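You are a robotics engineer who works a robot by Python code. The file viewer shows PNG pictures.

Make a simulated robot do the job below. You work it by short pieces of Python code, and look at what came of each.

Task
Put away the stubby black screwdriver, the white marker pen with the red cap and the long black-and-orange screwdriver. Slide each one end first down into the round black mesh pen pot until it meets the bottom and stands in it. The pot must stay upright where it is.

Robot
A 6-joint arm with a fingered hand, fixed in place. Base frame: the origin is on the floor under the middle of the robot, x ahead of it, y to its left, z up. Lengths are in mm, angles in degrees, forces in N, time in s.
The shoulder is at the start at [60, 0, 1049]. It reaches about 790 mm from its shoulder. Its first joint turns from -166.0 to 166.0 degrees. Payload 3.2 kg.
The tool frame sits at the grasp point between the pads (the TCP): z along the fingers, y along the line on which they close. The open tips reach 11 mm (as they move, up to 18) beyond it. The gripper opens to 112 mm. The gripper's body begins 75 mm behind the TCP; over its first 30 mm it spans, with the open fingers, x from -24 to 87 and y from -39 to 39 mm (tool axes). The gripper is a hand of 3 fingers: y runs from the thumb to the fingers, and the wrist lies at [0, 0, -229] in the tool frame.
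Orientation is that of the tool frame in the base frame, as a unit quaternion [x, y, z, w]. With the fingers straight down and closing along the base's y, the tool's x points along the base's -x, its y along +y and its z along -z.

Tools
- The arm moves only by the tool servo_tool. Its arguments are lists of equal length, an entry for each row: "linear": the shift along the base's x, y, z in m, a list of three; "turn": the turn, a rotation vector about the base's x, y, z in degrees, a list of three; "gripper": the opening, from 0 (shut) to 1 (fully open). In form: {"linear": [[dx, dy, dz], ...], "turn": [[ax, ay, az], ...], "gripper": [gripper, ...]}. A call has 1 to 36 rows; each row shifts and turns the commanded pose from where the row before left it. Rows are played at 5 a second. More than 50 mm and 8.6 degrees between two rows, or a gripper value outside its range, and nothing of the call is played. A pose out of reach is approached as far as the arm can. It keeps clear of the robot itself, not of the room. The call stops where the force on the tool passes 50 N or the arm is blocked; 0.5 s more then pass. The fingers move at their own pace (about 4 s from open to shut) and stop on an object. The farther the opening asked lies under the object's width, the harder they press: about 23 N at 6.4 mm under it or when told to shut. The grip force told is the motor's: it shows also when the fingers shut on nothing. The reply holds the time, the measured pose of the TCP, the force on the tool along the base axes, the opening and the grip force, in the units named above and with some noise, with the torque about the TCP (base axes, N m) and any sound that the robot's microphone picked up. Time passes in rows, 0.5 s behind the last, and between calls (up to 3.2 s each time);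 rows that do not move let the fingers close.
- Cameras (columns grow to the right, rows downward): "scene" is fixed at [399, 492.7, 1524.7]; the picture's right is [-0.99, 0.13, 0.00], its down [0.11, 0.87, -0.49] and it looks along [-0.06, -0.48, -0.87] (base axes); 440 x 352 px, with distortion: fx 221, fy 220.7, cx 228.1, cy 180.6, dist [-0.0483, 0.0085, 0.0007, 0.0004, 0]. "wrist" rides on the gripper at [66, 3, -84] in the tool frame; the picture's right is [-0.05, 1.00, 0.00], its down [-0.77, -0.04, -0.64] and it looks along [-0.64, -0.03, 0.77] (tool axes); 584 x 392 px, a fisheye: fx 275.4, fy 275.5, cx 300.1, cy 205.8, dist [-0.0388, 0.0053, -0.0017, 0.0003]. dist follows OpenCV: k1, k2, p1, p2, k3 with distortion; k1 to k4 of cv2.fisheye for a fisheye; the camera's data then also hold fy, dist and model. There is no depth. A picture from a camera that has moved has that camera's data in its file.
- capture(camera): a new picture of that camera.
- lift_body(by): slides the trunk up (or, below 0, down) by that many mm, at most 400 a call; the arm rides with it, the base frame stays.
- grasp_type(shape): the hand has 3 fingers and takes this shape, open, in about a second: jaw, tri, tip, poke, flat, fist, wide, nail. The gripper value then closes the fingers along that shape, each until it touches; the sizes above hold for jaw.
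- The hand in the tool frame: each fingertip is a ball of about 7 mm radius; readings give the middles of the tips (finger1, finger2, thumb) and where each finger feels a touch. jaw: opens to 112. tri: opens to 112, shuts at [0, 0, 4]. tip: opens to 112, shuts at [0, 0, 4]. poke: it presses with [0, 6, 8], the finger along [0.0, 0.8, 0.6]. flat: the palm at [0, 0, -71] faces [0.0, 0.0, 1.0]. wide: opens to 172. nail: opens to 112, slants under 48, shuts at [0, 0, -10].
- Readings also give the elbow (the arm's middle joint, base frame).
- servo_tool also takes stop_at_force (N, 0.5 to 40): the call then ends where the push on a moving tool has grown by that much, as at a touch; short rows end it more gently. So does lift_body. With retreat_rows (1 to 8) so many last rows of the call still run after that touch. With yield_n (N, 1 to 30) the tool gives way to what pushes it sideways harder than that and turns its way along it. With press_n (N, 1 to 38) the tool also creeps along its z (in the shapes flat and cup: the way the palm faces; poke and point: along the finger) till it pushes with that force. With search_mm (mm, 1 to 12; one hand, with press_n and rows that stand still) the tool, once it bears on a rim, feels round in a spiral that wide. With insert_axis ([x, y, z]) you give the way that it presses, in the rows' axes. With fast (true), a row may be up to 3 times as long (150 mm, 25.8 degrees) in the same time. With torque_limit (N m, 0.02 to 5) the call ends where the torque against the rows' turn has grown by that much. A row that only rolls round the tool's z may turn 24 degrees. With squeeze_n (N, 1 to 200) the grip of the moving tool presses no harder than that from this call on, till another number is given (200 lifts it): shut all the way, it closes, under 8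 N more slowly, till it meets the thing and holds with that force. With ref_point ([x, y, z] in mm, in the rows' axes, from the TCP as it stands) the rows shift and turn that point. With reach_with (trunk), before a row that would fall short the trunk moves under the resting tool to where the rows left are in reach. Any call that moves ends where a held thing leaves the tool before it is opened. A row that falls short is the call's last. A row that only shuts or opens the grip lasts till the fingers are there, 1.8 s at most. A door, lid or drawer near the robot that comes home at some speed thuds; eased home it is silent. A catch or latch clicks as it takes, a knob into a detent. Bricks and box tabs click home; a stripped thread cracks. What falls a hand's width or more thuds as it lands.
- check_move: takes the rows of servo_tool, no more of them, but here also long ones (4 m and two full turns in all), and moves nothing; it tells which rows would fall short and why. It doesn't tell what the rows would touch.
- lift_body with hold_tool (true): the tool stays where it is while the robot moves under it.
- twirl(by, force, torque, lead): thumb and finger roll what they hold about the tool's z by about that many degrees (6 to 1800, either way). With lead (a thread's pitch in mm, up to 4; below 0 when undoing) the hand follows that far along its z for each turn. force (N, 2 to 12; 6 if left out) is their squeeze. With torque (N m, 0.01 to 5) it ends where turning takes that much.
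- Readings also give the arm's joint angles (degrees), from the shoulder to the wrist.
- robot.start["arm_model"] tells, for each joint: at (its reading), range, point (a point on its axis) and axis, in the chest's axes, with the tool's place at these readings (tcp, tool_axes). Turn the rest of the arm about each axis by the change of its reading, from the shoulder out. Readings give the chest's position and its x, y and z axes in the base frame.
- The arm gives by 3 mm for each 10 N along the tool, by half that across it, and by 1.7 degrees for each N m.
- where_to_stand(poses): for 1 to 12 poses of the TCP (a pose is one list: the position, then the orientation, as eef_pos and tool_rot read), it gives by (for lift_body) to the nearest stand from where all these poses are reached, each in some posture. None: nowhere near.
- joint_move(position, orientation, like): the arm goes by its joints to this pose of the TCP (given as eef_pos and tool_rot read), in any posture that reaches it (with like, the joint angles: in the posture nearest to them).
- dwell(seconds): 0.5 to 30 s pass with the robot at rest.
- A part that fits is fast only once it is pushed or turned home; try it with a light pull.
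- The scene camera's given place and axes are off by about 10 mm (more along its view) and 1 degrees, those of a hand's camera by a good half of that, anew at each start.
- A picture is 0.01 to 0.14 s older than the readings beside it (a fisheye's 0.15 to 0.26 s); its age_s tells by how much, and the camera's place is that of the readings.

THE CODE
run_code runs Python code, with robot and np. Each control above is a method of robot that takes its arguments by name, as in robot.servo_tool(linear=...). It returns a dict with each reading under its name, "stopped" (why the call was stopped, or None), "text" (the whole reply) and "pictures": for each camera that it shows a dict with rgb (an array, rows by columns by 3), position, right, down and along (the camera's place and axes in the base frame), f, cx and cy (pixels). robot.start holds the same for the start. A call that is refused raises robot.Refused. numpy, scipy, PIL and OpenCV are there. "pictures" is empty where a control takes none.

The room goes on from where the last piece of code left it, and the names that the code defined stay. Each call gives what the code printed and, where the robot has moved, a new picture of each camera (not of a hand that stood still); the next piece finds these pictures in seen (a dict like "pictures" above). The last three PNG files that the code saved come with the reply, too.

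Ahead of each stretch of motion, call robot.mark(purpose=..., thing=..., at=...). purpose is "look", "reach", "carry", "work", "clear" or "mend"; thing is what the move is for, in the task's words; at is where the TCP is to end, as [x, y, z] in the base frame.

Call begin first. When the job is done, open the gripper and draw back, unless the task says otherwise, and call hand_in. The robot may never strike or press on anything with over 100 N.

Request:
begin()

```text
The code runs in /workdir/runs/start0.
time: 0.0
eef_pos: [300.0, 110.7, 1114.4]
tool_rot: [0.0, 1.0, 0.0, 0.001]
contact_force: [-0.5, 0.6, 0.2]
wrist_torque: [-0.01, 0.0, -0.02]
gripper_width: 111.8
gripper_force: 0.1
shape: jaw
fingertips: [[10.5, 62.0, 5.0], [-10.2, 62.6, 4.6], [0.8, -63.1, 3.8]]
joint angles: [-24.8, -6.4, 0.0, 104.7, -29.9, 98.1, -95.2]
elbow: [59.9, 1.0, 1346.9]
trunk travel left (down, up): [-532.0, 58.0]
chest position: [-1.0, 0.2, 1049.8]
chest axes: [[1.0, 0.0004, 0.0001], [-0.0004, 1.0, -0.0001], [-0.0001, 0.0001, 1.0]]
at 0 s; pictures: scene, wrist
```

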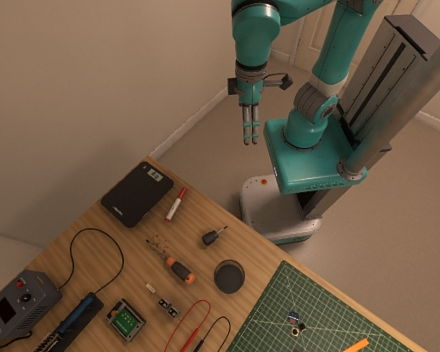

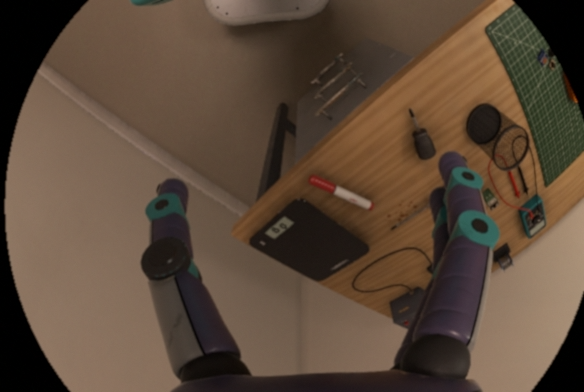

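```python
import pprint, cv2
from PIL import Image
s=robot.start
for k,v in s.items():
    if k not in('pictures','text'): print(k, v)
for c,p in s['pictures'].items():
    print(c,{k:v for k,v in p.items() if k!='rgb'})
def up(img,box,sc,name):
    x0,y0,x1,y1=box
    im=Image.fromarray(img[y0:y1,x0:x1].astype(np.uint8)).resize(((x1-x0)*sc,(y1-y0)*sc),Image.BICUBIC)
    im.save(name)
up(s['pictures']['scene']['rgb'],(120,170,280,330),6,'a.png')
up(s['pictures']['wrist']['rgb'],(290,70,560,260),4,'b.png')
```

```text
stopped None
time 0.0
eef_pos [300.0, 110.7, 1114.4]
tool_rot [0.0, 1.0, 0.0, 0.001]
contact_force [-0.5, 0.6, 0.2]
wrist_torque [-0.01, 0.0, -0.02]
gripper_width 111.8
gripper_force 0.1
shape jaw
fingertips [[10.5, 62.0, 5.0], [-10.2, 62.6, 4.6], [0.8, -63.1, 3.8]]
joint angles [-24.8, -6.4, 0.0, 104.7, -29.9, 98.1, -95.2]
elbow [59.9, 1.0, 1346.9]
trunk travel left (down, up) [-532.0, 58.0]
chest position [-1.0, 0.2, 1049.8]
chest axes [[1.0, 0.0004, 0.0001], [-0.0004, 1.0, -0.0001], [-0.0001, 0.0001, 1.0]]
arm_model {'at': [-24.79, -6.44, 0.0, 104.73, -29.92, 98.08, -95.17], 'range': [[-164.0, 164.0], [-84.0, 118.0], [0.0, 0.0], [2.0, 147.0], [-164.0, 164.0], [-164.0, 164.0], [-172.0, 172.0]], 'point': [[60.0, -0.1, -152.2], [60.1, -0.1, 0.1], [51.0, -4.3, 88.2], [60.6, 0.1, 297.8], [140.1, 36.9, 319.2], [299.7, 110.6, 293.6], [299.7, 110.6, 223.6]], 'axis': [[-0.0001, 0.0001, -1.0], [-0.4194, 0.9078, 0.0001], [0.0, 0.0, 0.0], [-0.4194, 0.9078, 0.0001], [0.8983, 0.415, -0.1443], [0.078, 0.8628, -0.4995], [0.0002, 0.0007, -1.0]], 'slides': [False, False, False, False, False, False, False], 'tcp': [299.7, 110.7, 64.9], 'tool_axes': [[-1.0, -0.0002, -0.0002], [-0.0002, 1.0, 0.0007], [0.0002, 0.0007, -1.0]]}
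scene {'position': array([ 399. ,  492.7, 1524.7]), 'right': array([-0.9915,  0.1303,  0.    ]), 'down': array([ 0.1138,  0.8659, -0.4871]), 'along': array([-0.0635, -0.4829, -0.8733]), 'f': 221.0, 'cx': 228.1, 'cy': 180.6, 'fy': 220.7, 'dist': array([-0.0483,  0.0085,  0.0007,  0.0004,  0.    ]), 'model': 'radial', 'age_s': 0.088}
wrist {'position': array([ 232.5,  114.4, 1196.3]), 'right': array([ 4.500e-02,  9.989e-01, -2.000e-04]), 'down': array([ 0.7708, -0.0346,  0.6361]), 'along': array([ 0.6355, -0.0288, -0.7716]), 'f': 275.4, 'cx': 300.1, 'cy': 205.8, 'fy': 275.5, 'dist': array([-0.0388,  0.0053, -0.0017,  0.0003]), 'model': 'fisheye', 'age_s': 0.245}
at 0 s; pictures: a.png, b.png
```

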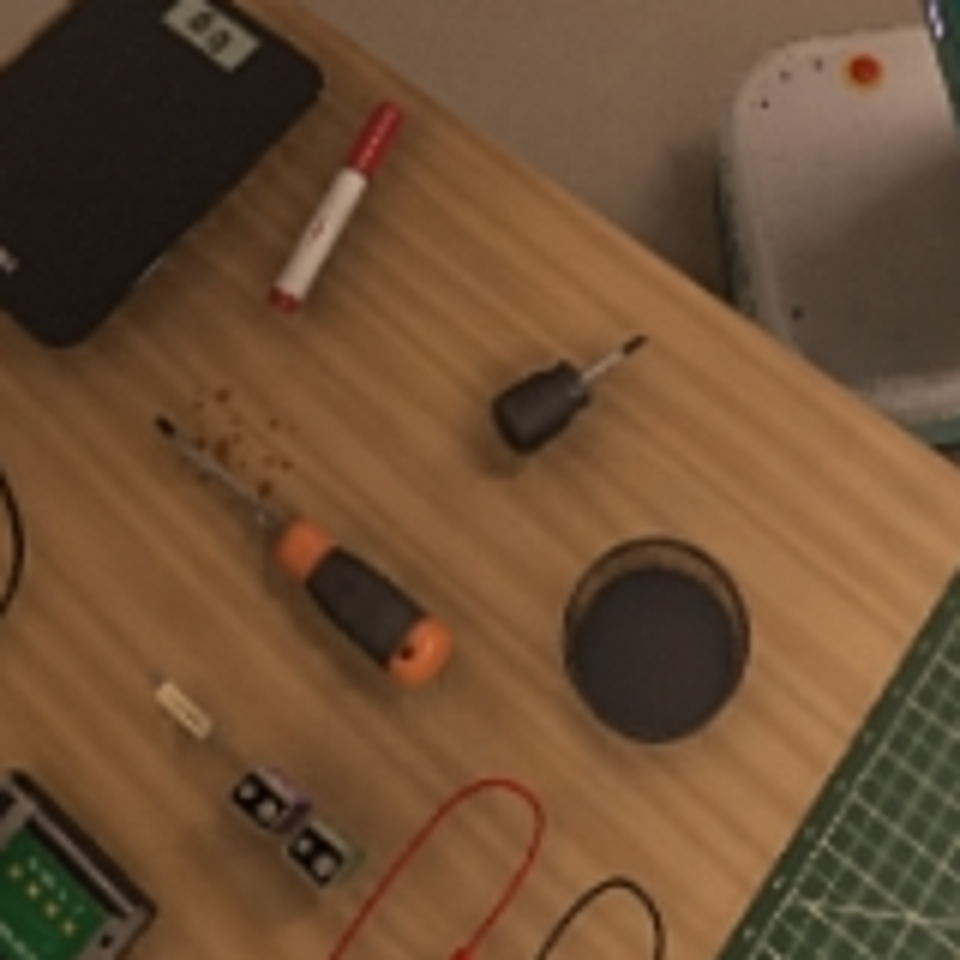

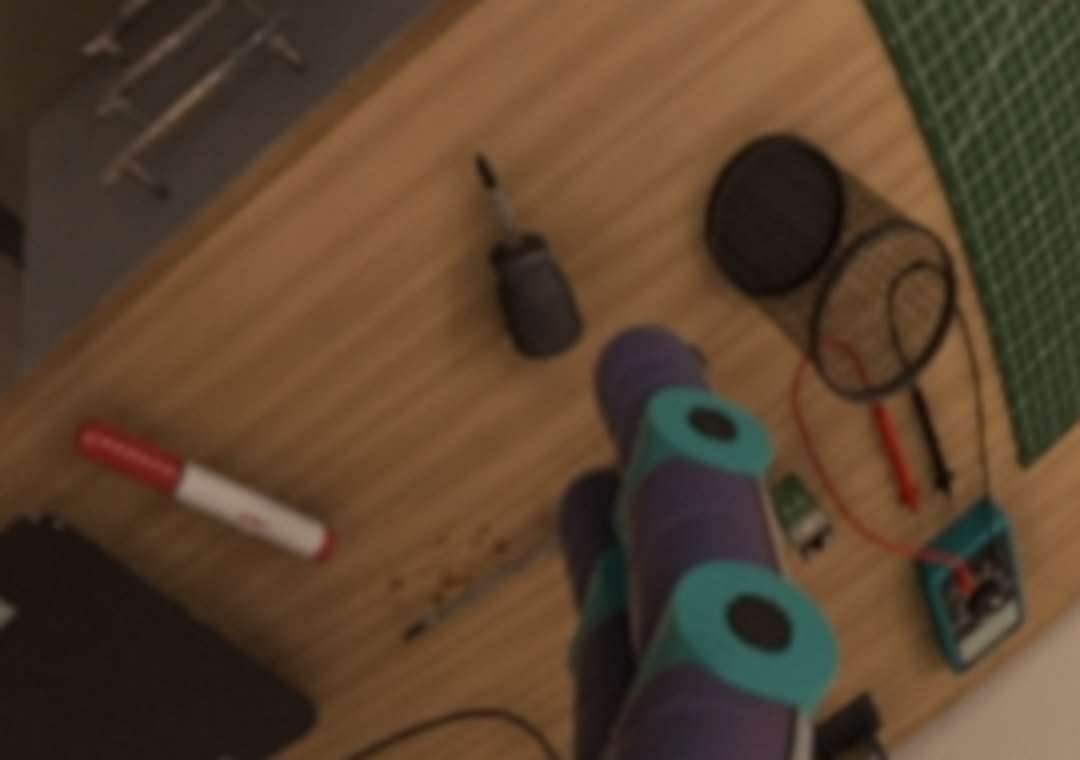

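```python
from scipy.spatial.transform import Rotation as Rot
from scipy.optimize import least_squares
np.set_printoptions(precision=1,suppress=True)
def Kof(p): return np.array([[p['f'],0,p['cx']],[0,p['fy'],p['cy']],[0,0,1.]])
def Rof(p): return np.array([p['right'],p['down'],p['along']]).T
def ray(p,uv):
    pt=np.array(uv,float).reshape(1,1,2)
    if p['model']=='fisheye': n=cv2.fisheye.undistortPoints(pt,Kof(p),np.array(p['dist'],float))
    else: n=cv2.undistortPoints(pt,Kof(p),np.array(p['dist'],float))
    d=Rof(p)@np.array([n[0,0,0],n[0,0,1],1.]); return np.array(p['position'],float),d/np.linalg.norm(d)
def proj(p,X):
    X=np.atleast_2d(np.array(X,float)); c=(X-p['position'])@Rof(p)
    if p['model']=='fisheye':
        r=np.hypot(c[:,0],c[:,1]); th=np.arctan2(r,c[:,2]); k=p['dist']
        td=th*(1+k[0]*th**2+k[1]*th**4+k[2]*th**6+k[3]*th**8)
        return np.c_[p['f']*td*c[:,0]/np.maximum(r,1e-9)+p['cx'],p['fy']*td*c[:,1]/np.maximum(r,1e-9)+p['cy']]
    return cv2.projectPoints(c.reshape(-1,1,3),np.zeros(3),np.zeros(3),Kof(p),np.array(p['dist'],float))[0].reshape(-1,2)
def tri(obs):
    A=np.zeros((3,3));b=np.zeros(3);rs=[]
    for p,uv in obs:
        o,d=ray(p,uv);M=np.eye(3)-np.outer(d,d);A+=M;b+=M@o;rs.append((o,M))
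    X=np.linalg.solve(A,b); return X,[round(float(np.linalg.norm(M@(X-o))),1) for o,M in rs]
def onz(p,uv,z):
    o,d=ray(p,uv); return o+d*(z-o[2])/d[2]
def avgcap(cam,n=6):
    ps=[robot.capture(camera=cam)['pictures'][cam] for i in range(n)]
    p=dict(ps[-1]); p['rgb']=np.mean([q['rgb'].astype(float) for q in ps],0)
    for k in ('position','right','down','along'): p[k]=np.mean([q[k] for q in ps],0)
    return p
def up(img,box,sc,name,gam=1.0,pts=None):
    x0,y0,x1,y1=box
    a=img[y0:y1,x0:x1].astype(np.float32)
    a=cv2.resize(a,None,fx=sc,fy=sc,interpolation=cv2.INTER_CUBIC)
    a=(255*(np.clip(a,0,255)/255)**gam).astype(np.uint8).copy()
    if pts is not None:
        for u,v in pts:
            cv2.circle(a,(int(round((u-x0+.5)*sc-.5)),int(round((v-y0+.5)*sc-.5))),2,(0,255,255),-1)
    Image.fromarray(a).save(name)
def un(box,sc,uv): return (box[0]+(uv[0]+.5)/sc-.5, box[1]+(uv[1]+.5)/sc-.5)
S0=avgcap('scene');W0=avgcap('wrist')
bs=(120,170,280,330);bw=(290,70,560,260)
up(S0['rgb'],bs,6,'a.png',.7);up(W0['rgb'],bw,4,'b.png',.7)
prs={'m_cap':((393,105),(80,436)),'m_end':((283,306),(333,547)),'st_tip':((645,340),(479,155)),'st_end':((505,430),(549,354)),'l_tip':((159,421),(405,636)),'pot_bot':((654,655),(775,215)),'pot_top':((656,634),(883,310))}
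for k,(a,b) in prs.items():
    print(k,tri([(S0,un(bs,6,a)),(W0,un(bw,4,b))]))
print(tri([(S0,(148,155)),(W0,(231,235))]))
```

```text
m_cap (array([499.3, 113. , 812.3]), [9.2, 9.2])
m_end (array([565.6, 231.2, 811.7]), [8.6, 8.6])
st_tip (array([368.5, 273. , 812.7]), [5.3, 5.3])
st_end (array([449.7, 315. , 823.4]), [3.9, 3.9])
l_tip (array([637.2, 283.8, 800.3]), [7.5, 7.5])
pot_bot (array([385.1, 432.3, 803.6]), [4.7, 4.7])
pot_top (array([384.6, 431.3, 891.7]), [4.3, 4.3])
(array([648.6, -61.4, 793.6]), [10.0, 10.0])
at 0 s; pictures: a.png, b.png
```

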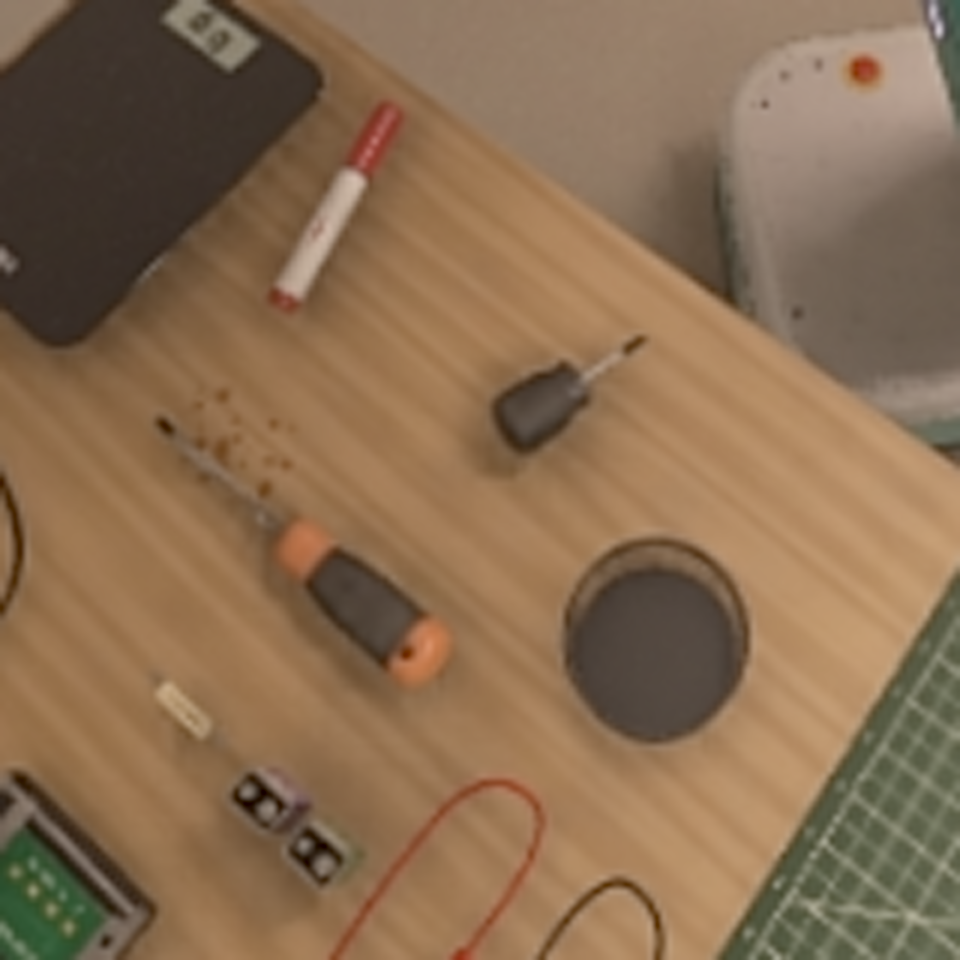

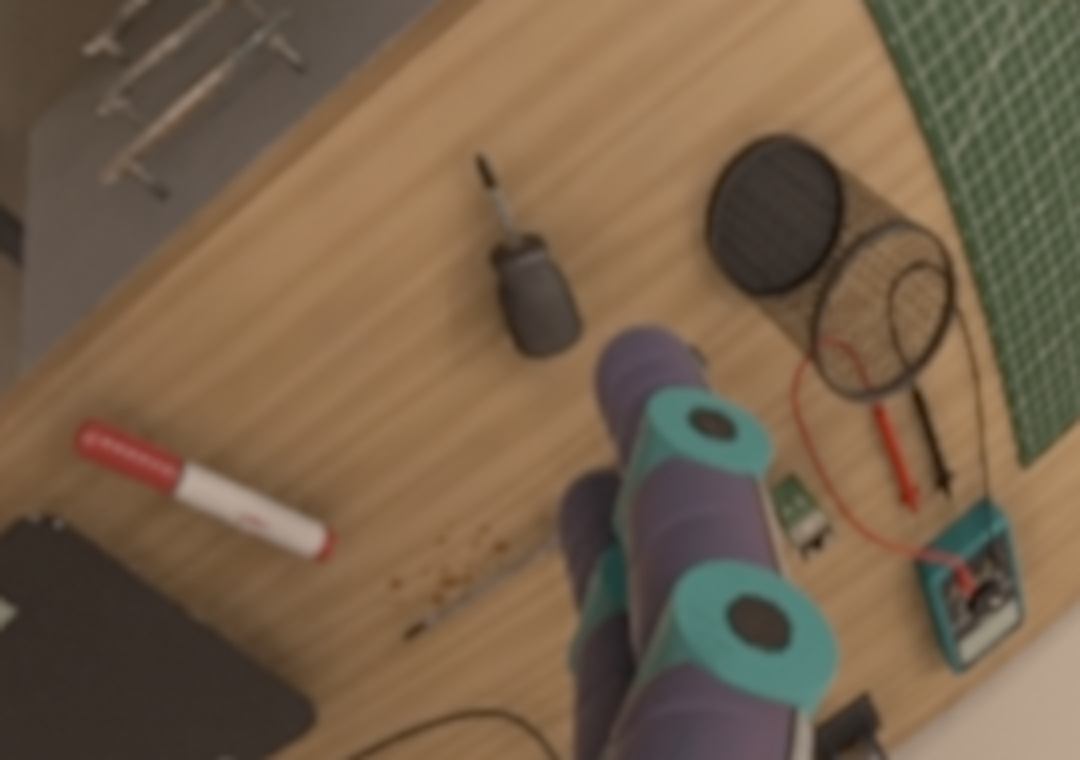

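```python
S0=avgcap('scene',12);W0=avgcap('wrist',12)
up(W0['rgb'],(395,95,545,185),8,'a.png',.6)
up(S0['rgb'],(195,215,255,300),12,'b.png',.6)
up(S0['rgb'],(215,55,305,155),10,'c.png',.6)
```

```text
at 0 s; pictures: a.png, b.png, c.png
```

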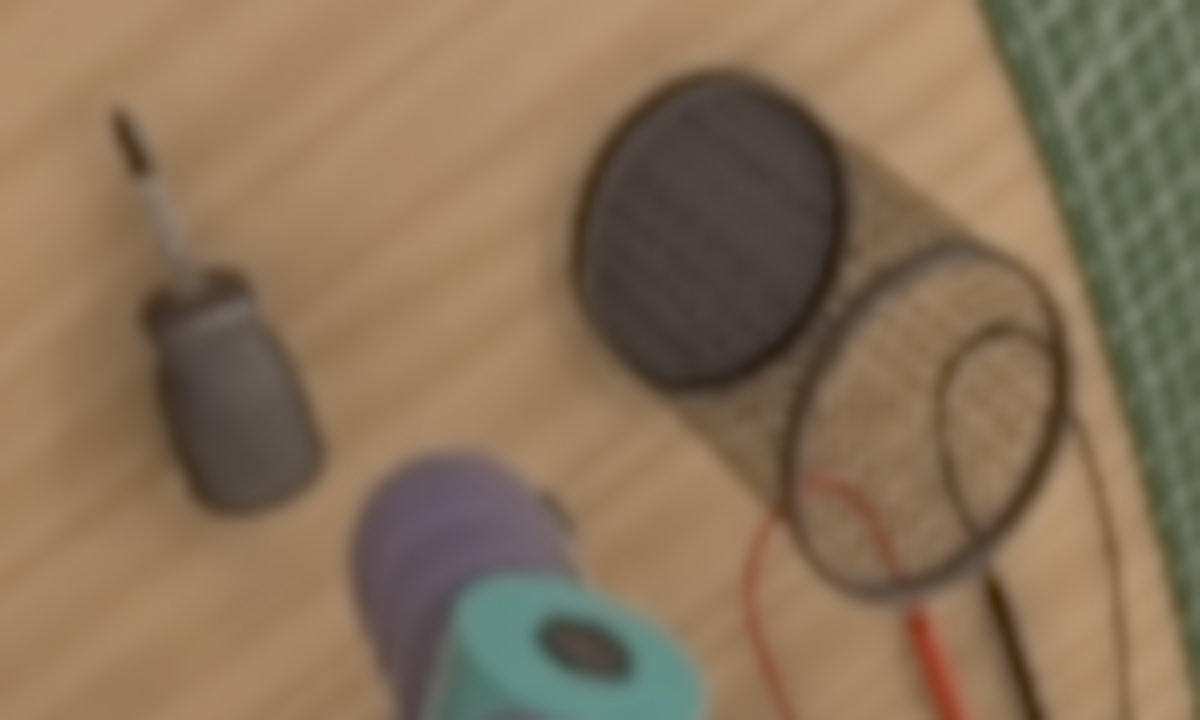

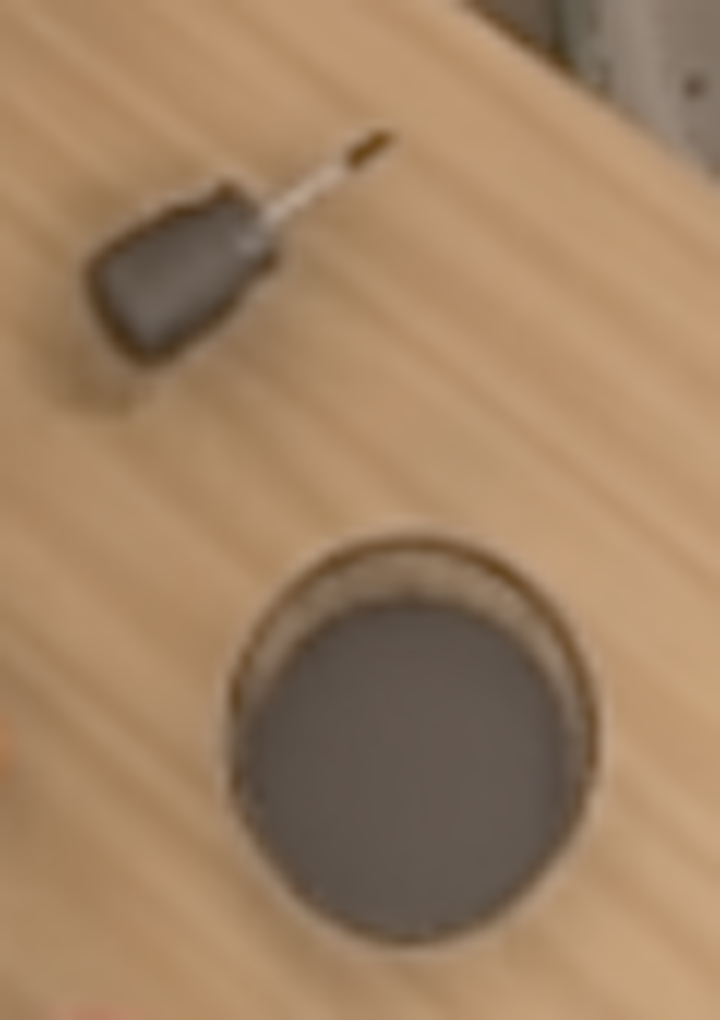

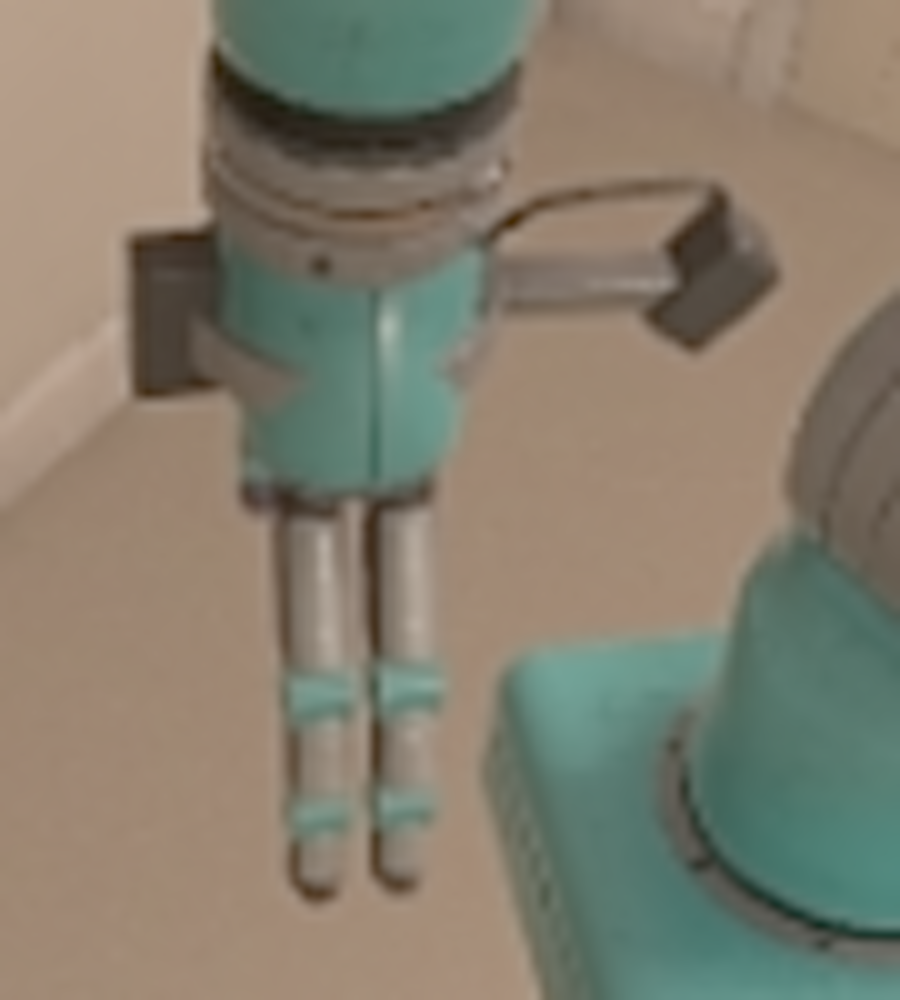

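```python
def corr(p,e):
    q=dict(p);R=Rof(p);u,_,vt=np.linalg.svd(R);R=u@vt
    q['position']=np.array(p['position'])+R@e[:3];R=R@Rot.from_rotvec(np.radians(e[3:6])).as_matrix()
    q['right'],q['down'],q['along']=R.T;return q
def pose(r): return np.array(r['eef_pos'],float),Rot.from_quat(r['tool_rot']).as_matrix()
P0,R0=pose(s)
tips0=P0+np.array([[10,62.5,4.3],[-10,62.5,4.3],[0,-63.5,3.4]])@R0.T
print(proj(S0,tips0),proj(W0,tips0))
ba=(395,95,545,185);bb=(195,215,255,300);bc=(215,55,305,155)
print(un(bc,10,(397,868)),un(bc,10,(316,877)))
up(W0['rgb'],(130,160,220,290),8,'a.png',.6,pts=proj(W0,tips0))
up(W0['rgb'],(410,135,510,255),8,'b.png',.6,pts=proj(W0,tips0))
def ortho(p,z,x0,x1,y0,y1,res=1.):
    xs=np.arange(x1,x0,-res);ys=np.arange(y0,y1,res)
    X,Y=np.meshgrid(xs,ys);uv=proj(p,np.c_[X.ravel(),Y.ravel(),np.full(X.size,z)]).astype(np.float32)
    return cv2.remap(p['rgb'].astype(np.float32),uv[:,0].reshape(X.shape),uv[:,1].reshape(X.shape),cv2.INTER_CUBIC)
o=np.hstack([ortho(p,800,0,850,-100,750,1.2) for p in (S0,W0)])
Image.fromarray((255*(np.clip(o,0,255)/255)**.7).astype(np.uint8)).save('c.png')
```

```text
[[256.1 144. ]
 [247.8 144.8]
 [243.2 107. ]] [[447.7 175.6]
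 [436.4 212.1]
 [157.  206. ]]
(254.25, 141.35) (246.15, 142.25)
at 0 s; pictures: a.png, b.png, c.png
```

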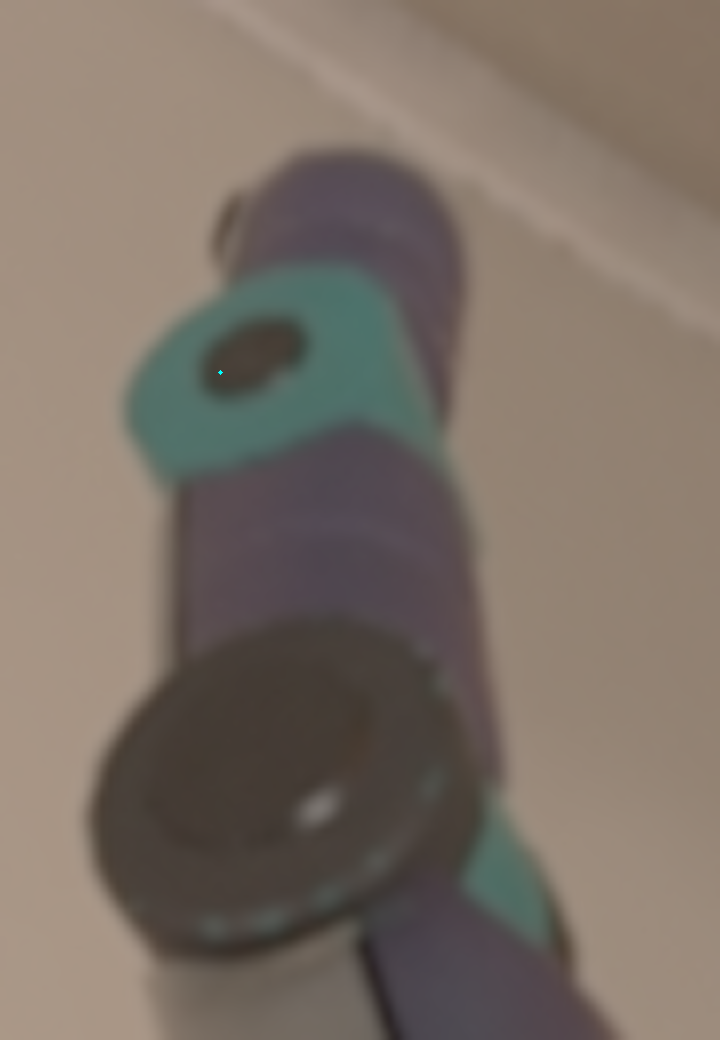

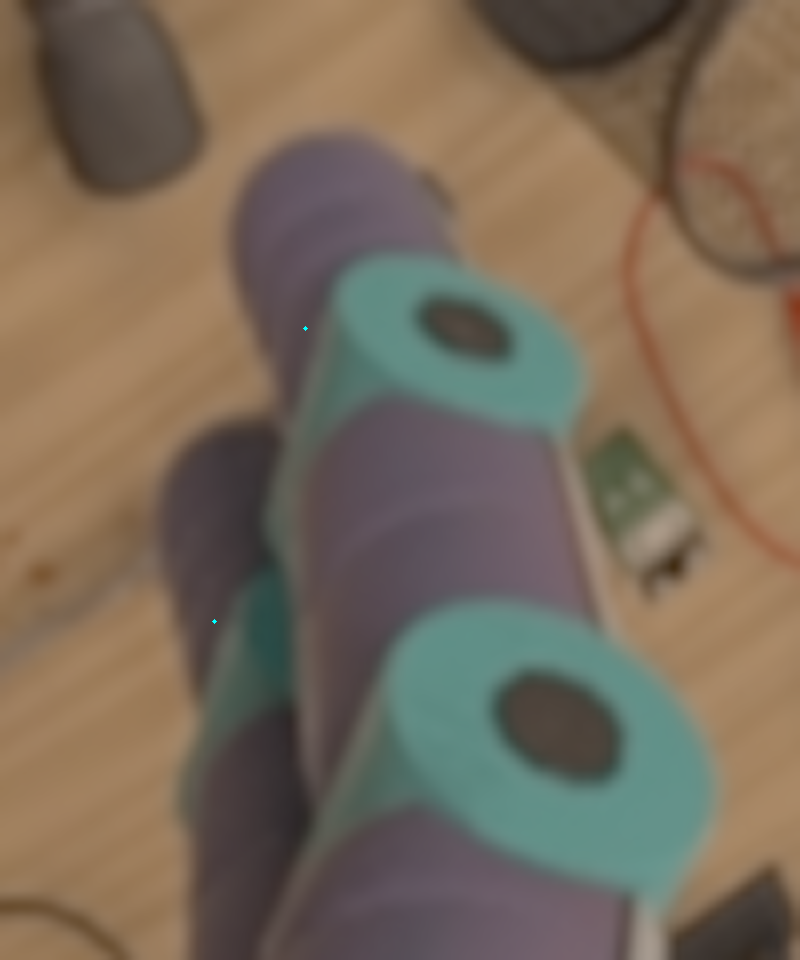

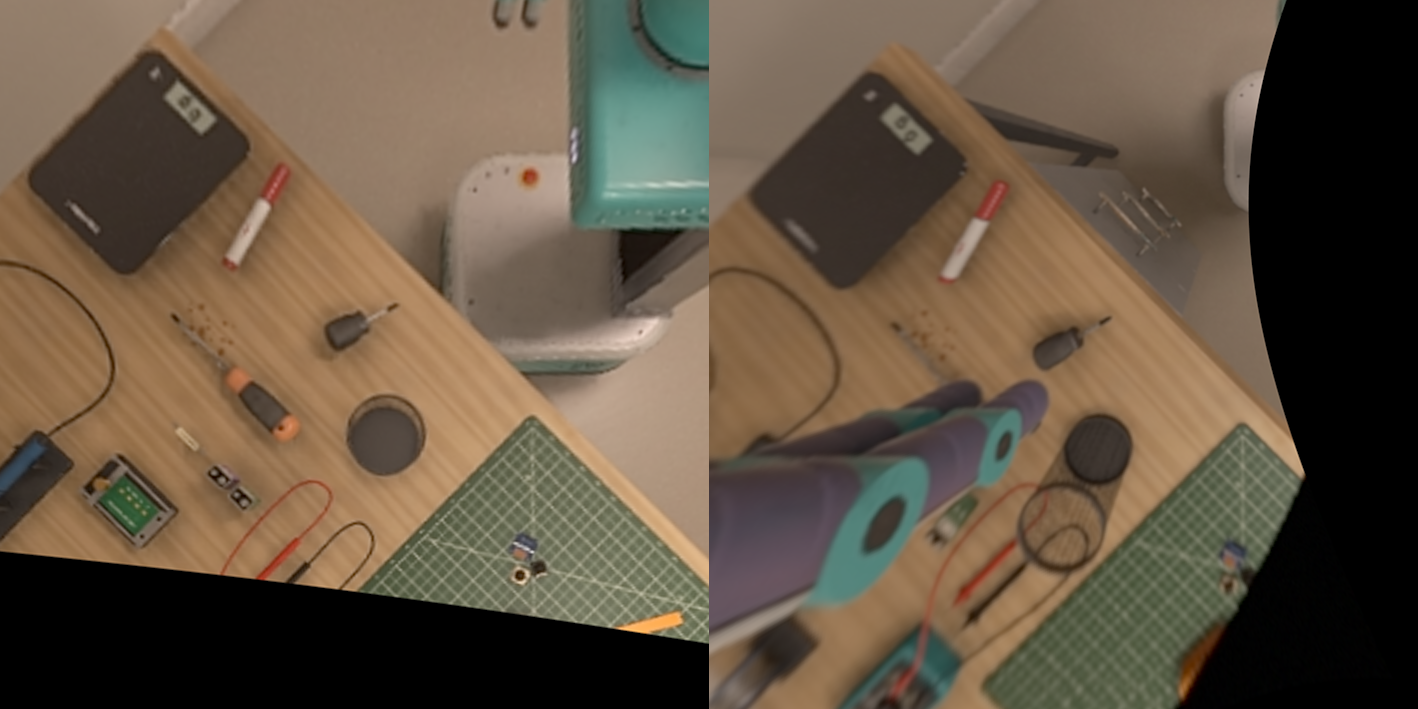

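```python
def o2uv(p,px,py): return proj(p,[850-1.2*px,-100+1.2*py,800])[0]
Wd=709
flat=[((163,29),(893-Wd,43),0),((532,415),(1242-Wd,422),2),((197,306),(918-Wd,315),0),((224,356),(944-Wd,366),0),((199,332),(920-Wd,342),0),((430,538),(1144-Wd,546),2)]
flatobs=[(o2uv(S0,*a),o2uv(W0,*b),h) for a,b,h in flat]
free={k:(un(bs,6,a),un(bw,4,b)) for k,(a,b) in prs.items() if k in('m_cap','m_end','l_tip')}
free['st_tip']=(un(bb,12,(390,134)),un(ba,8,(118,110)))
free['m_mid']=(un(bs,6,(357,173)),un(bw,4,(181,480)))
free['lcd']=(o2uv(S0,191,108),o2uv(W0,906-Wd,129))
tipW=[un((410,135),8,(340,243)),un((410,135),8,(258,520)),un((130,160),8,(350,262))]
tipS=[un(bc,10,(397,866)),un(bc,10,(316,875))]
rimW=[un(ba,8,x) for x in [(793,450),(815,365),(870,292),(950,250),(1020,278),(1060,370),(1042,470),(985,550),(890,594),(815,555)]]
botW=[un(ba,8,x) for x in [(575,240),(600,150),(660,88),(725,68),(800,100),(846,190),(830,280),(770,365),(690,393),(605,335)]]
rimS=[un(bb,12,x) for x in [(415,542),(300,583),(245,660),(235,730),(530,585),(585,670),(593,735),(575,805)]]
def circ_res(p,uvs,c,r):
    out=[]
    for uv in uvs:
        X=onz(p,uv,c[2]);v=X-c;v*=r/np.linalg.norm(v);d=np.linalg.norm(proj(p,c+v)[0]-uv)
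        out.append(d*np.sign(np.linalg.norm(X-c)-r))
    return out
def res(x,show=False):
    es,ew=x[:6],x[6:12];zt=x[12];px,py,h,r1,r0=x[13:18]
    S=corr(S0,es);W=corr(W0,ew);r=[]
    r+=list(es/np.array([7,7,12,.7,.7,.7]))+list(ew/np.array([4,4,6,.45,.45,.45]))
    r+=list((proj(W,tips0)-tipW).ravel()/1.5)+list((proj(S,tips0[:2])-tipS).ravel()/.7)
    for a,b,hh in flatobs: r+=list((onz(S,a,zt+hh)-onz(W,b,zt+hh))[:2]/2.)
    for k,(a,b) in free.items():
        o1,d1=ray(S,a);o2,d2=ray(W,b);n=np.cross(d1,d2);r.append((o1-o2)@n/np.linalg.norm(n)/1.5)
        if show: print(k,tri([(S,a),(W,b)]))
    r+=list(np.array(circ_res(W,rimW,np.array([px,py,zt+h]),r1)+circ_res(W,botW,np.array([px,py,zt+2]),r0)+circ_res(S,rimS,np.array([px,py,zt+h]),r1))/.6)
    return np.array(r)
f=least_squares(res,np.r_[np.zeros(12),800,385,432,92,42,42],diff_step=None,x_scale=1.)
print(np.round(f.x,2).tolist());print(res(f.x,True));print(np.sqrt(np.diag(np.linalg.inv(f.jac.T@f.jac))))
ES,EW=f.x[:6],f.x[6:12];ZT=f.x[12]
S=corr(S0,ES);W=corr(W0,EW)
for n,uv,h in [('st_end',un(bb,12,(112,322)),17),('st_neck',un(bb,12,(258,222)),14),('st_tip',un(bb,12,(393,132)),12),('stw1',un(bb,12,(125,230)),17),('stw2',un(bb,12,(197,338)),17),('l_end',un(bs,6,(440,675)),17),('l_neck',un(bs,6,(285,533)),14),('l_tip',un(bs,6,(158,420)),8)]:
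    print(n,onz(S,uv,ZT+h))
```

```text
[0.01, 7.4, 8.42, 0.27, 0.52, 0.23, -3.96, 6.24, -5.21, 0.11, -0.73, -0.46, 799.39, 384.26, 429.63, 92.24, 38.78, 40.82]
m_cap (array([497.3, 108.4, 810. ]), [0.1, 0.1])
m_end (array([563.4, 226.8, 810.2]), [0.4, 0.4])
l_tip (array([634. , 278.8, 799.7]), [0.6, 0.6])
st_tip (array([367.4, 269.6, 807.1]), [0.4, 0.4])
m_mid (array([519.6, 152.3, 813.5]), [0.1, 0.1])
lcd (array([604.3,  45.8, 817.8]), [0.0, 0.0])
[ 0.   1.1  0.7  0.4  0.7  0.3 -1.   1.6 -0.9  0.3 -1.6 -1.   0.1 -0.2
 -0.1  0.6 -0.2 -0.2  0.1  0.1 -0.3  0.   1.5  1.7 -0.9  1.2 -0.2 -0.4
  0.2 -1.6  0.2 -1.3  1.   0.   0.2  0.5 -0.9 -0.5  0.2  0.  -0.3  0.6
  0.4  0.3 -1.7 -0.7  0.4  0.7  0.6 -0.5 -0.   0.9  0.7  0.2 -0.8  0.3
  0.1  0.9  0.4 -2.3 -0.3 -0.   0.3  0.   0.3  0.5  0.4 -0. ]
[3.5 3.2 7.  0.3 0.3 0.3 1.  0.6 0.9 0.2 0.3 0.2 5.6 2.4 4.4 1.6 0.7 0.7]
st_end [446.7 313.4 816.4]
st_neck [405.8 291.2 813.4]
st_tip [366.4 270.7 811.4]
stw1 [441.1 289.4 816.4]
stw2 [425.  320.6 816.4]
l_end [488.7 427.2 816.4]
l_neck [563.  349.8 813.4]
l_tip [631.5 281.  807.4]
at 0 s; pictures: none, as the robot has not moved
```

```python
def toolray(p,uv,P,R):
    o,d=ray(p,uv);return R.T@(o-P),R.T@d
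def onx(p,uv,P,R,x):
    o,d=toolray(p,uv,P,R);return o+d*(x-o[0])/d[0]
for n,uv,x in [('f1 dist',un((410,135),8,(465,328)),18),('f1 mid',un((410,135),8,(558,727)),19),('f1 base',(442,355),21),('th dist',un((130,160),8,(253,358)),8),('th mid',un((130,160),8,(262,765)),12),('th base',(212,372),12),
  ('f1 dist edge',un((410,135),8,(335,295)),17),('f1 dist edge',un((410,135),8,(585,380)),17),('f1 mid e',un((410,135),8,(388,680)),18),('f1 mid e',un((410,135),8,(716,790)),18)]:
    print(n,onx(W,uv,P0,R0,x))
print('tri',[R0.T@(tri([(S,un(bc,10,a)),(W,un((410,135),8,b))])[0]-P0) for a,b in [((436,800),(465,328)),((440,682),(558,727))]])
AM=s['arm_model'];AT=np.array(AM['at']);PT=np.array(AM['point']);AX=np.array(AM['axis']);RG=np.array(AM['range'])
IDX=[0,1,3,4,5,6]
def fk(q,cz=1049.5,full=False):
    R=np.eye(3);t=np.zeros(3);pts=[]
    for i in IDX:
        pts.append(R@PT[i]+t+[0,0,cz])
        Ri=Rot.from_rotvec(AX[i]/np.linalg.norm(AX[i])*np.radians(q[i]-AT[i])).as_matrix()
        t=t+R@(PT[i]-Ri@PT[i]);R=R@Ri
    P=R@np.array(AM['tcp'])+t+[0,0,cz];Rt=R@np.array(AM['tool_axes']).T
    return (P,Rt,pts) if full else (P,Rt)
def ik(P,R,q0,cz=1049.5):
    def e(x):
        q=np.zeros(7);q[IDX]=x;p,r=fk(q,cz)
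        return np.r_[p-P,200*Rot.from_matrix(r@R.T).as_rotvec()]
    x0=np.clip(np.array(q0,float)[IDX],RG[IDX,0]+.01,RG[IDX,1]-.01)
    f=least_squares(e,x0,bounds=(RG[IDX,0],RG[IDX,1]),max_nfev=60)
    q=np.zeros(7);q[IDX]=f.x;return q,np.linalg.norm(f.fun)
print(fk(AT))
import inspect
print([m for m in dir(robot) if not m.startswith('_')])
```

```text
f1 dist [ 18.   57.  -16.5]
f1 mid [ 19.   46.8 -43.2]
f1 base [ 21.   22.2 -77.1]
th dist [  8.  -58.1 -15.8]
th mid [ 12.  -43.4 -44.7]
th base [ 12.  -20.9 -76.3]
f1 dist edge [ 17.   51.9 -12.4]
f1 dist edge [ 17.   63.1 -19.1]
f1 mid e [ 18.   41.3 -39.2]
f1 mid e [ 18.   53.5 -46. ]
tri [array([ 17. ,  58.9, -14.2]), array([ 17.1,  48.8, -41.2])]
(array([ 299.7,  110.7, 1114.4]), array([[-1., -0.,  0.],
       [-0.,  1.,  0.],
       [-0.,  0., -1.]]))
['Refused', 'start']
at 0 s; pictures: none, as the robot has not moved
```

```python
from scipy.spatial.transform import Slerp
def unit(v): v=np.array(v,float);return v/np.linalg.norm(v)
def azv(a): return np.array([np.cos(np.radians(a)),np.sin(np.radians(a)),0])
def rv(ax,deg): return Rot.from_rotvec(unit(ax)*np.radians(deg)).as_matrix()
def graspR(d,alpha,beta,camtip):
    # d: level direction to the end that goes down; alpha: fingers lean to it; beta: roll about d
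    d=unit(d);dn=np.array([0,0,-1.]);dn=unit(dn-d*(dn@d));a=np.radians(alpha)
    z=dn*np.cos(a)+d*np.sin(a);x=(d*np.cos(a)-dn*np.sin(a))*(1 if camtip else -1)
    return rv(d,beta)@np.array([x,np.cross(z,x),z]).T
def insR(az,gam,camdown):
    g=np.radians(gam);z=azv(az)*np.sin(g)+np.array([0,0,-1.])*np.cos(g)
    x=(-azv(az)*np.cos(g)+np.array([0,0,-1.])*np.sin(g))*(1 if camdown else -1)
    return np.array([x,np.cross(z,x),z]).T
def rows_from(poses,grips):
    L=[];T=[]
    for (p0,r0),(p1,r1) in zip(poses[:-1],poses[1:]):
        L.append(((p1-p0)/1000).tolist());T.append(np.degrees(Rot.from_matrix(r1@r0.T).as_rotvec()).tolist())
    return dict(linear=L,turn=T,gripper=[float(g) for g in (grips if np.ndim(grips) else [grips]*len(L))])
d_st=unit([366.4-446.7,270.7-313.4,0]);G=np.array([446.7,313.4,817])+10*d_st
for al,be in [(10,0),(15,0),(15,10),(15,-10),(18,10),(18,-10),(20,15),(20,-15)]:
    R=graspR(d_st,al,be,True);P=G-8*R[:,2];q,e=ik(P,R,AT)
    w=P-229*R[:,2]
    print(al,be,q,round(e,1),np.linalg.norm(w-[60,0,1049]).round(),robot.check_move(**rows_from([(P0,R0),(P+[0,0,100],R),(P,R)],.5))['text'][:200])
for az in (0,20,40,60,80,100):
    R=insR(az,60,True);print(az,ik(np.array([384,430,900.]),R,AT))
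```

```text
10 0 [ -38.4   64.9    0.    53.4  -22.7   84.9 -105. ] 0.0 528.0 every row is in reach
fingertips at the last pose, as now bent (base frame): [[400.0, 359.0, 822.0], [418.0, 368.0, 818.0], [468.0, 254.0, 821.0]]
15 0 [ -38.    72.3    0.    38.6  -28.7  101.  -111.9] 0.0 548.0 every row is in reach
fingertips at the last pose, as now bent (base frame): [[401.0, 359.0, 822.0], [418.0, 368.0, 817.0], [468.0, 254.0, 821.0]]
15 10 [ -42.    77.3    0.    28.6  -41.8  111.  -109.9] 0.0 557.0 would fall short: row 1 (row 1: the arm is stretched; short by 3.0 mm and 0.0 degrees; another posture of the arm reaches the last pose; with reach_with the robot looks for a place from which the rows
15 -10 [ -33.9   70.4    0.    43.4  -18.    96.6 -118. ] 0.0 543.0 every row is in reach
fingertips at the last pose, as now bent (base frame): [[401.0, 358.0, 833.0], [418.0, 368.0, 828.0], [468.0, 254.0, 810.0]]
18 10 [ -41.7   84.4    0.    13.9  -49.1  125.3 -118.9] 4.6 568.0 would fall short: row 1, 2 (row 1: the arm is stretched; short by 15.0 mm and 2.0 degrees; no clear posture reaches the last pose from here; it does with the tool turned by [14.0, -5.0, -1.0] degrees 
18 -10 [ -33.8   76.4    0.    31.3  -23.7  108.8 -122.5] 0.0 555.0 every row is in reach
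fingertips at the last pose, as now bent (base frame): [[402.0, 358.0, 834.0], [418.0, 368.0, 827.0], [468.0, 254.0, 810.0]]
20 15 [ -43.3   84.8    0.    13.9  -53.9  127.3 -117.7] 13.1 580.0 would fall short: row 1, 2 (row 1: the arm is stretched; short by 27.0 mm and 3.0 degrees; no clear posture reaches the last pose from here; it does with the tool turned by [28.0, -10.0, -2.0] degrees
20 -15 [ -31.9   84.7    0.    15.1  -27.4  123.7 -131.9] 0.0 561.0 would fall short: row 1 (row 1: the arm is stretched; short by 6.0 mm and 1.0 degrees; another posture of the arm reaches the last pose; with reach_with the robot looks for a place from which the rows
0 (array([ -73.7,   53.7,    0. ,   87.6, -100. ,   67.1,   26.2]), np.float64(7.927367491614339e-13))
20 (array([ -69.2,   46.1,    0. ,  106.3,   81.5,  -52.6, -105.8]), np.float64(1.7989804760081727e-13))
40 (array([-60.4,  42.1,   0. , 117. ,  39.9, -47.5, -88.6]), np.float64(2.6742675739961747e-13))
60 (array([-49. ,  41.6,   0. , 118.5,  -2.4, -47.1, -71.9]), np.float64(1.91815548795069e-13))
80 (array([-39.1,  44.5,   0. , 110.4, -42.9, -50.2, -52.9]), np.float64(9.265666751871487e-13))
100 (array([-33.3,  51. ,   0. ,  94.1, -73.8, -61.7, -32. ]), np.float64(6.279278087079268e-13))
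at 0 s; pictures: scene, wrist
```

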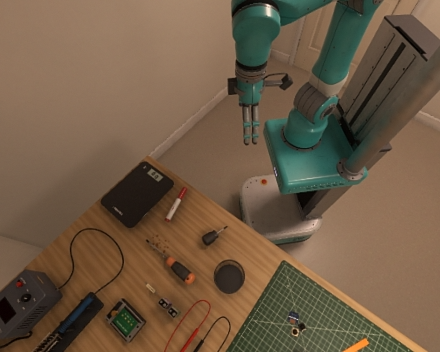

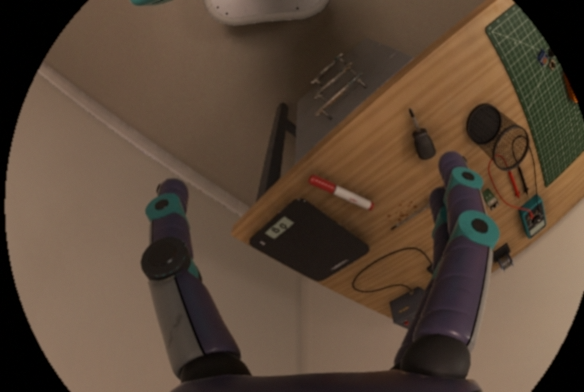

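```python
from scipy.interpolate import PchipInterpolator
def path(wps,vmax=42,wmax=7.5,nmin=3,blend=.0,ramp=2.):
    # wps: list of (P,R); rounded corners, eased ends
    Ps=np.array([w[0] for w in wps]);Rs=Rot.from_matrix([w[1] for w in wps])
    seg=[max(np.linalg.norm(Ps[i+1]-Ps[i])/vmax,np.degrees((Rs[i+1]*Rs[i].inv()).magnitude())/wmax,1e-3) for i in range(len(wps)-1)]
    u=np.r_[0,np.cumsum(seg)];N=600;uu=np.linspace(0,u[-1],N)
    P=np.array([np.interp(uu,u,Ps[:,k]) for k in range(3)]).T;Q=Slerp(u,Rs)(uu).as_quat()
    for i in range(1,N):
        if Q[i]@Q[i-1]<0:Q[i]*=-1
    if blend>0:
        h=int(blend/u[-1]*N);P2=P.copy();Q2=Q.copy()
        for i in range(N):
            k=min(h,i,N-1-i);P2[i]=P[i-k:i+k+1].mean(0);Q2[i]=Q[i-k:i+k+1].mean(0)
        P,Q=P2,Q2
    n=max(nmin,int(np.ceil(u[-1]+ramp)))
    t=(np.arange(n)+.5);v=np.minimum(1,np.minimum(t,n-t)/max(ramp,1e-6));c=np.r_[0,np.cumsum(v)]/v.sum()*(N-1)
    ii=np.arange(N)
    return [(np.array([np.interp(x,ii,P[:,k]) for k in range(3)]),Rot.from_quat([np.interp(x,ii,Q[:,k]) for k in range(4)]).as_matrix()) for x in c]
LAST=s
def go(poses,grip,**kw):
    global LAST
    LAST=robot.servo_tool(**rows_from(poses,grip),**kw);print(LAST['text']);return LAST
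def now(n=4):
    rs=[robot.capture(camera='scene') for i in range(n)]
    if 'eef_pos' not in rs[0]: return pose(LAST)
    return np.mean([r['eef_pos'] for r in rs],0),Rot.from_quat([r['tool_rot'] for r in rs]).mean().as_matrix()
Rg=graspR(d_st,15,-4,True);Ppre=G-8*Rg[:,2]+[0,0,65]
robot.mark(purpose='reach',thing='stubby black screwdriver',at=(G-8*Rg[:,2]).round(1).tolist())
r=robot.grasp_type(shape='tip');print(r['text']);LAST=r
W0b=avgcap('wrist',4);Pb,Rb=now();tipsb=r['fingertips']
r=go(path([(Pb,Rb),(Ppre,Rg)],vmax=35),.5)
S1=avgcap('scene',8);W1=avgcap('wrist',8);P1,R1=now();print(P1,Ppre)
up(W0b['rgb'],(0,0,584,392),2,'a.png',.7);up(W1['rgb'],(0,0,584,392),2,'b.png',.7)
```

```text
time: 0.9
eef_pos: [300.1, 110.6, 1114.4]
tool_rot: [0.0, 1.0, 0.0, 0.001]
contact_force: [0.8, 0.5, 0.5]
wrist_torque: [-0.02, 0.0, 0.01]
gripper_width: 111.8
gripper_force: 0.1
shape: tip
fingertips: [[10.5, 62.0, 5.0], [-10.2, 62.6, 4.6], [0.8, -63.1, 3.8]]
joint angles: [-24.8, -6.4, 0.0, 104.7, -29.9, 98.1, -95.2]
elbow: [59.9, 1.0, 1346.9]
trunk travel left (down, up): [-532.0, 58.0]
chest position: [-1.0, 0.2, 1049.8]
chest axes: [[1.0, -0.0001, 0.0001], [0.0001, 1.0, -0.0001], [-0.0001, 0.0001, 1.0]]
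time: 3.7
eef_pos: [438.1, 310.9, 888.1]
tool_rot: [-0.247, 0.96, 0.002, -0.135]
contact_force: [-0.6, -0.3, 1.0]
wrist_torque: [0.05, -0.06, -0.02]
gripper_width: 55.5
gripper_force: 0.0
shape: tip
fingertips: [[9.3, 35.6, 5.3], [-9.4, 35.3, 4.8], [-0.2, -35.4, 2.6]]
joint angles: [-36.6, 65.7, 0.0, 38.5, -29.4, 109.7, -118.4]
elbow: [288.1, 168.4, 1139.2]
joints allow a turn about the tool's z of: [290.0, -50.0]
trunk travel left (down, up): [-532.0, 58.0]
chest position: [-0.9, 0.2, 1049.8]
chest axes: [[1.0, 0.0, 0.0], [0.0, 1.0, 0.0], [0.0, 0.0, 1.0]]
[438.1 310.9 888.1] [440.  309.2 889.7]
at 4 s; pictures: scene, wrist, a.png, b.png
```

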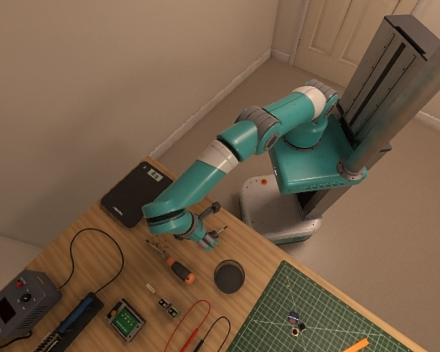

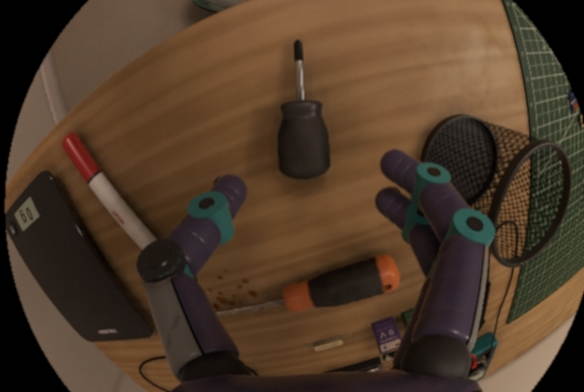

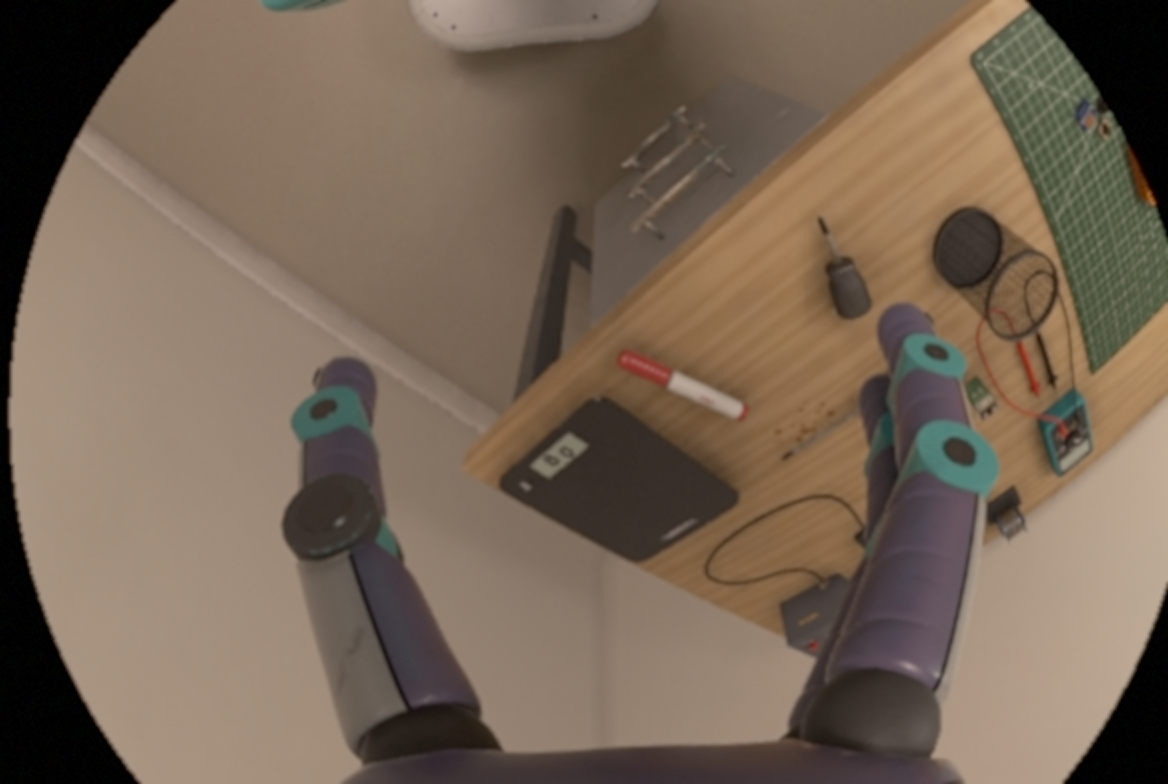

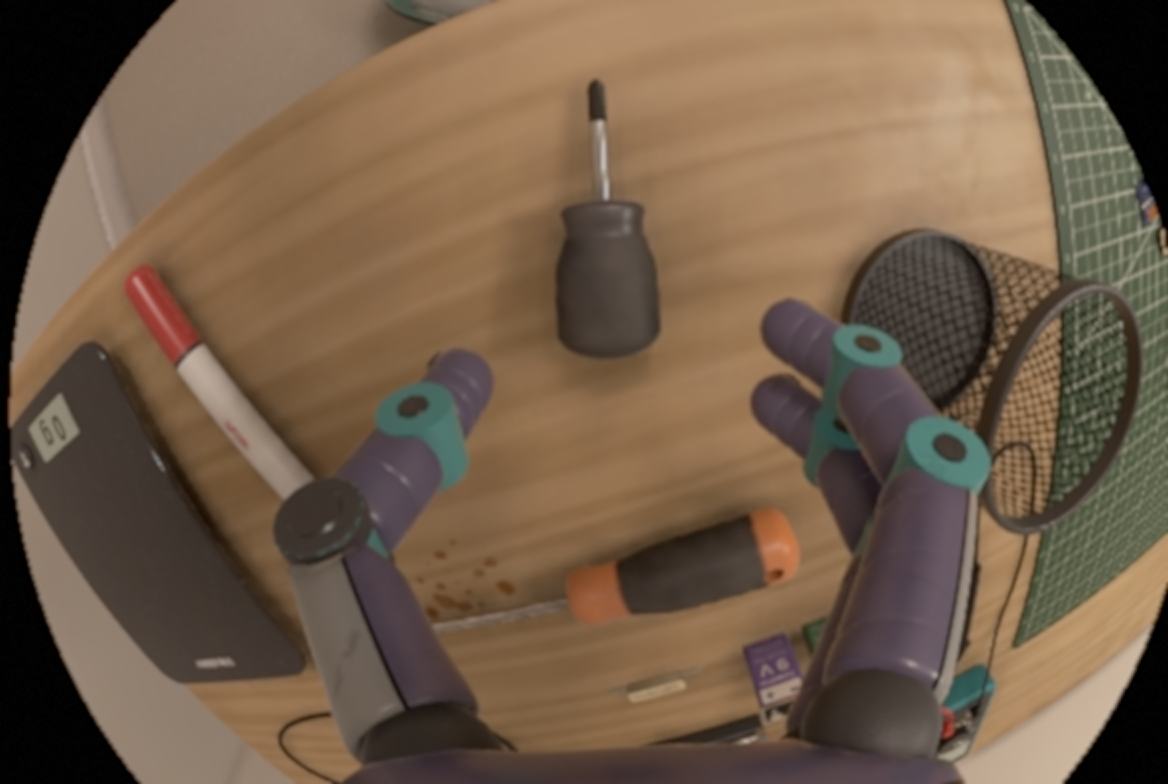

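```python
b1=(255,30,355,190);b2=(365,100,584,280);b3=(55,120,275,330)
up(W1['rgb'],b1,7,'a.png',.6);up(W1['rgb'],b2,6,'b.png',.6);up(W1['rgb'],b3,5,'c.png',.6)
print(robot.capture(camera='wrist').keys())
```

```text
dict_keys(['stopped', 'text', 'taken', 'pictures'])
at 4 s; pictures: a.png, b.png, c.png
```

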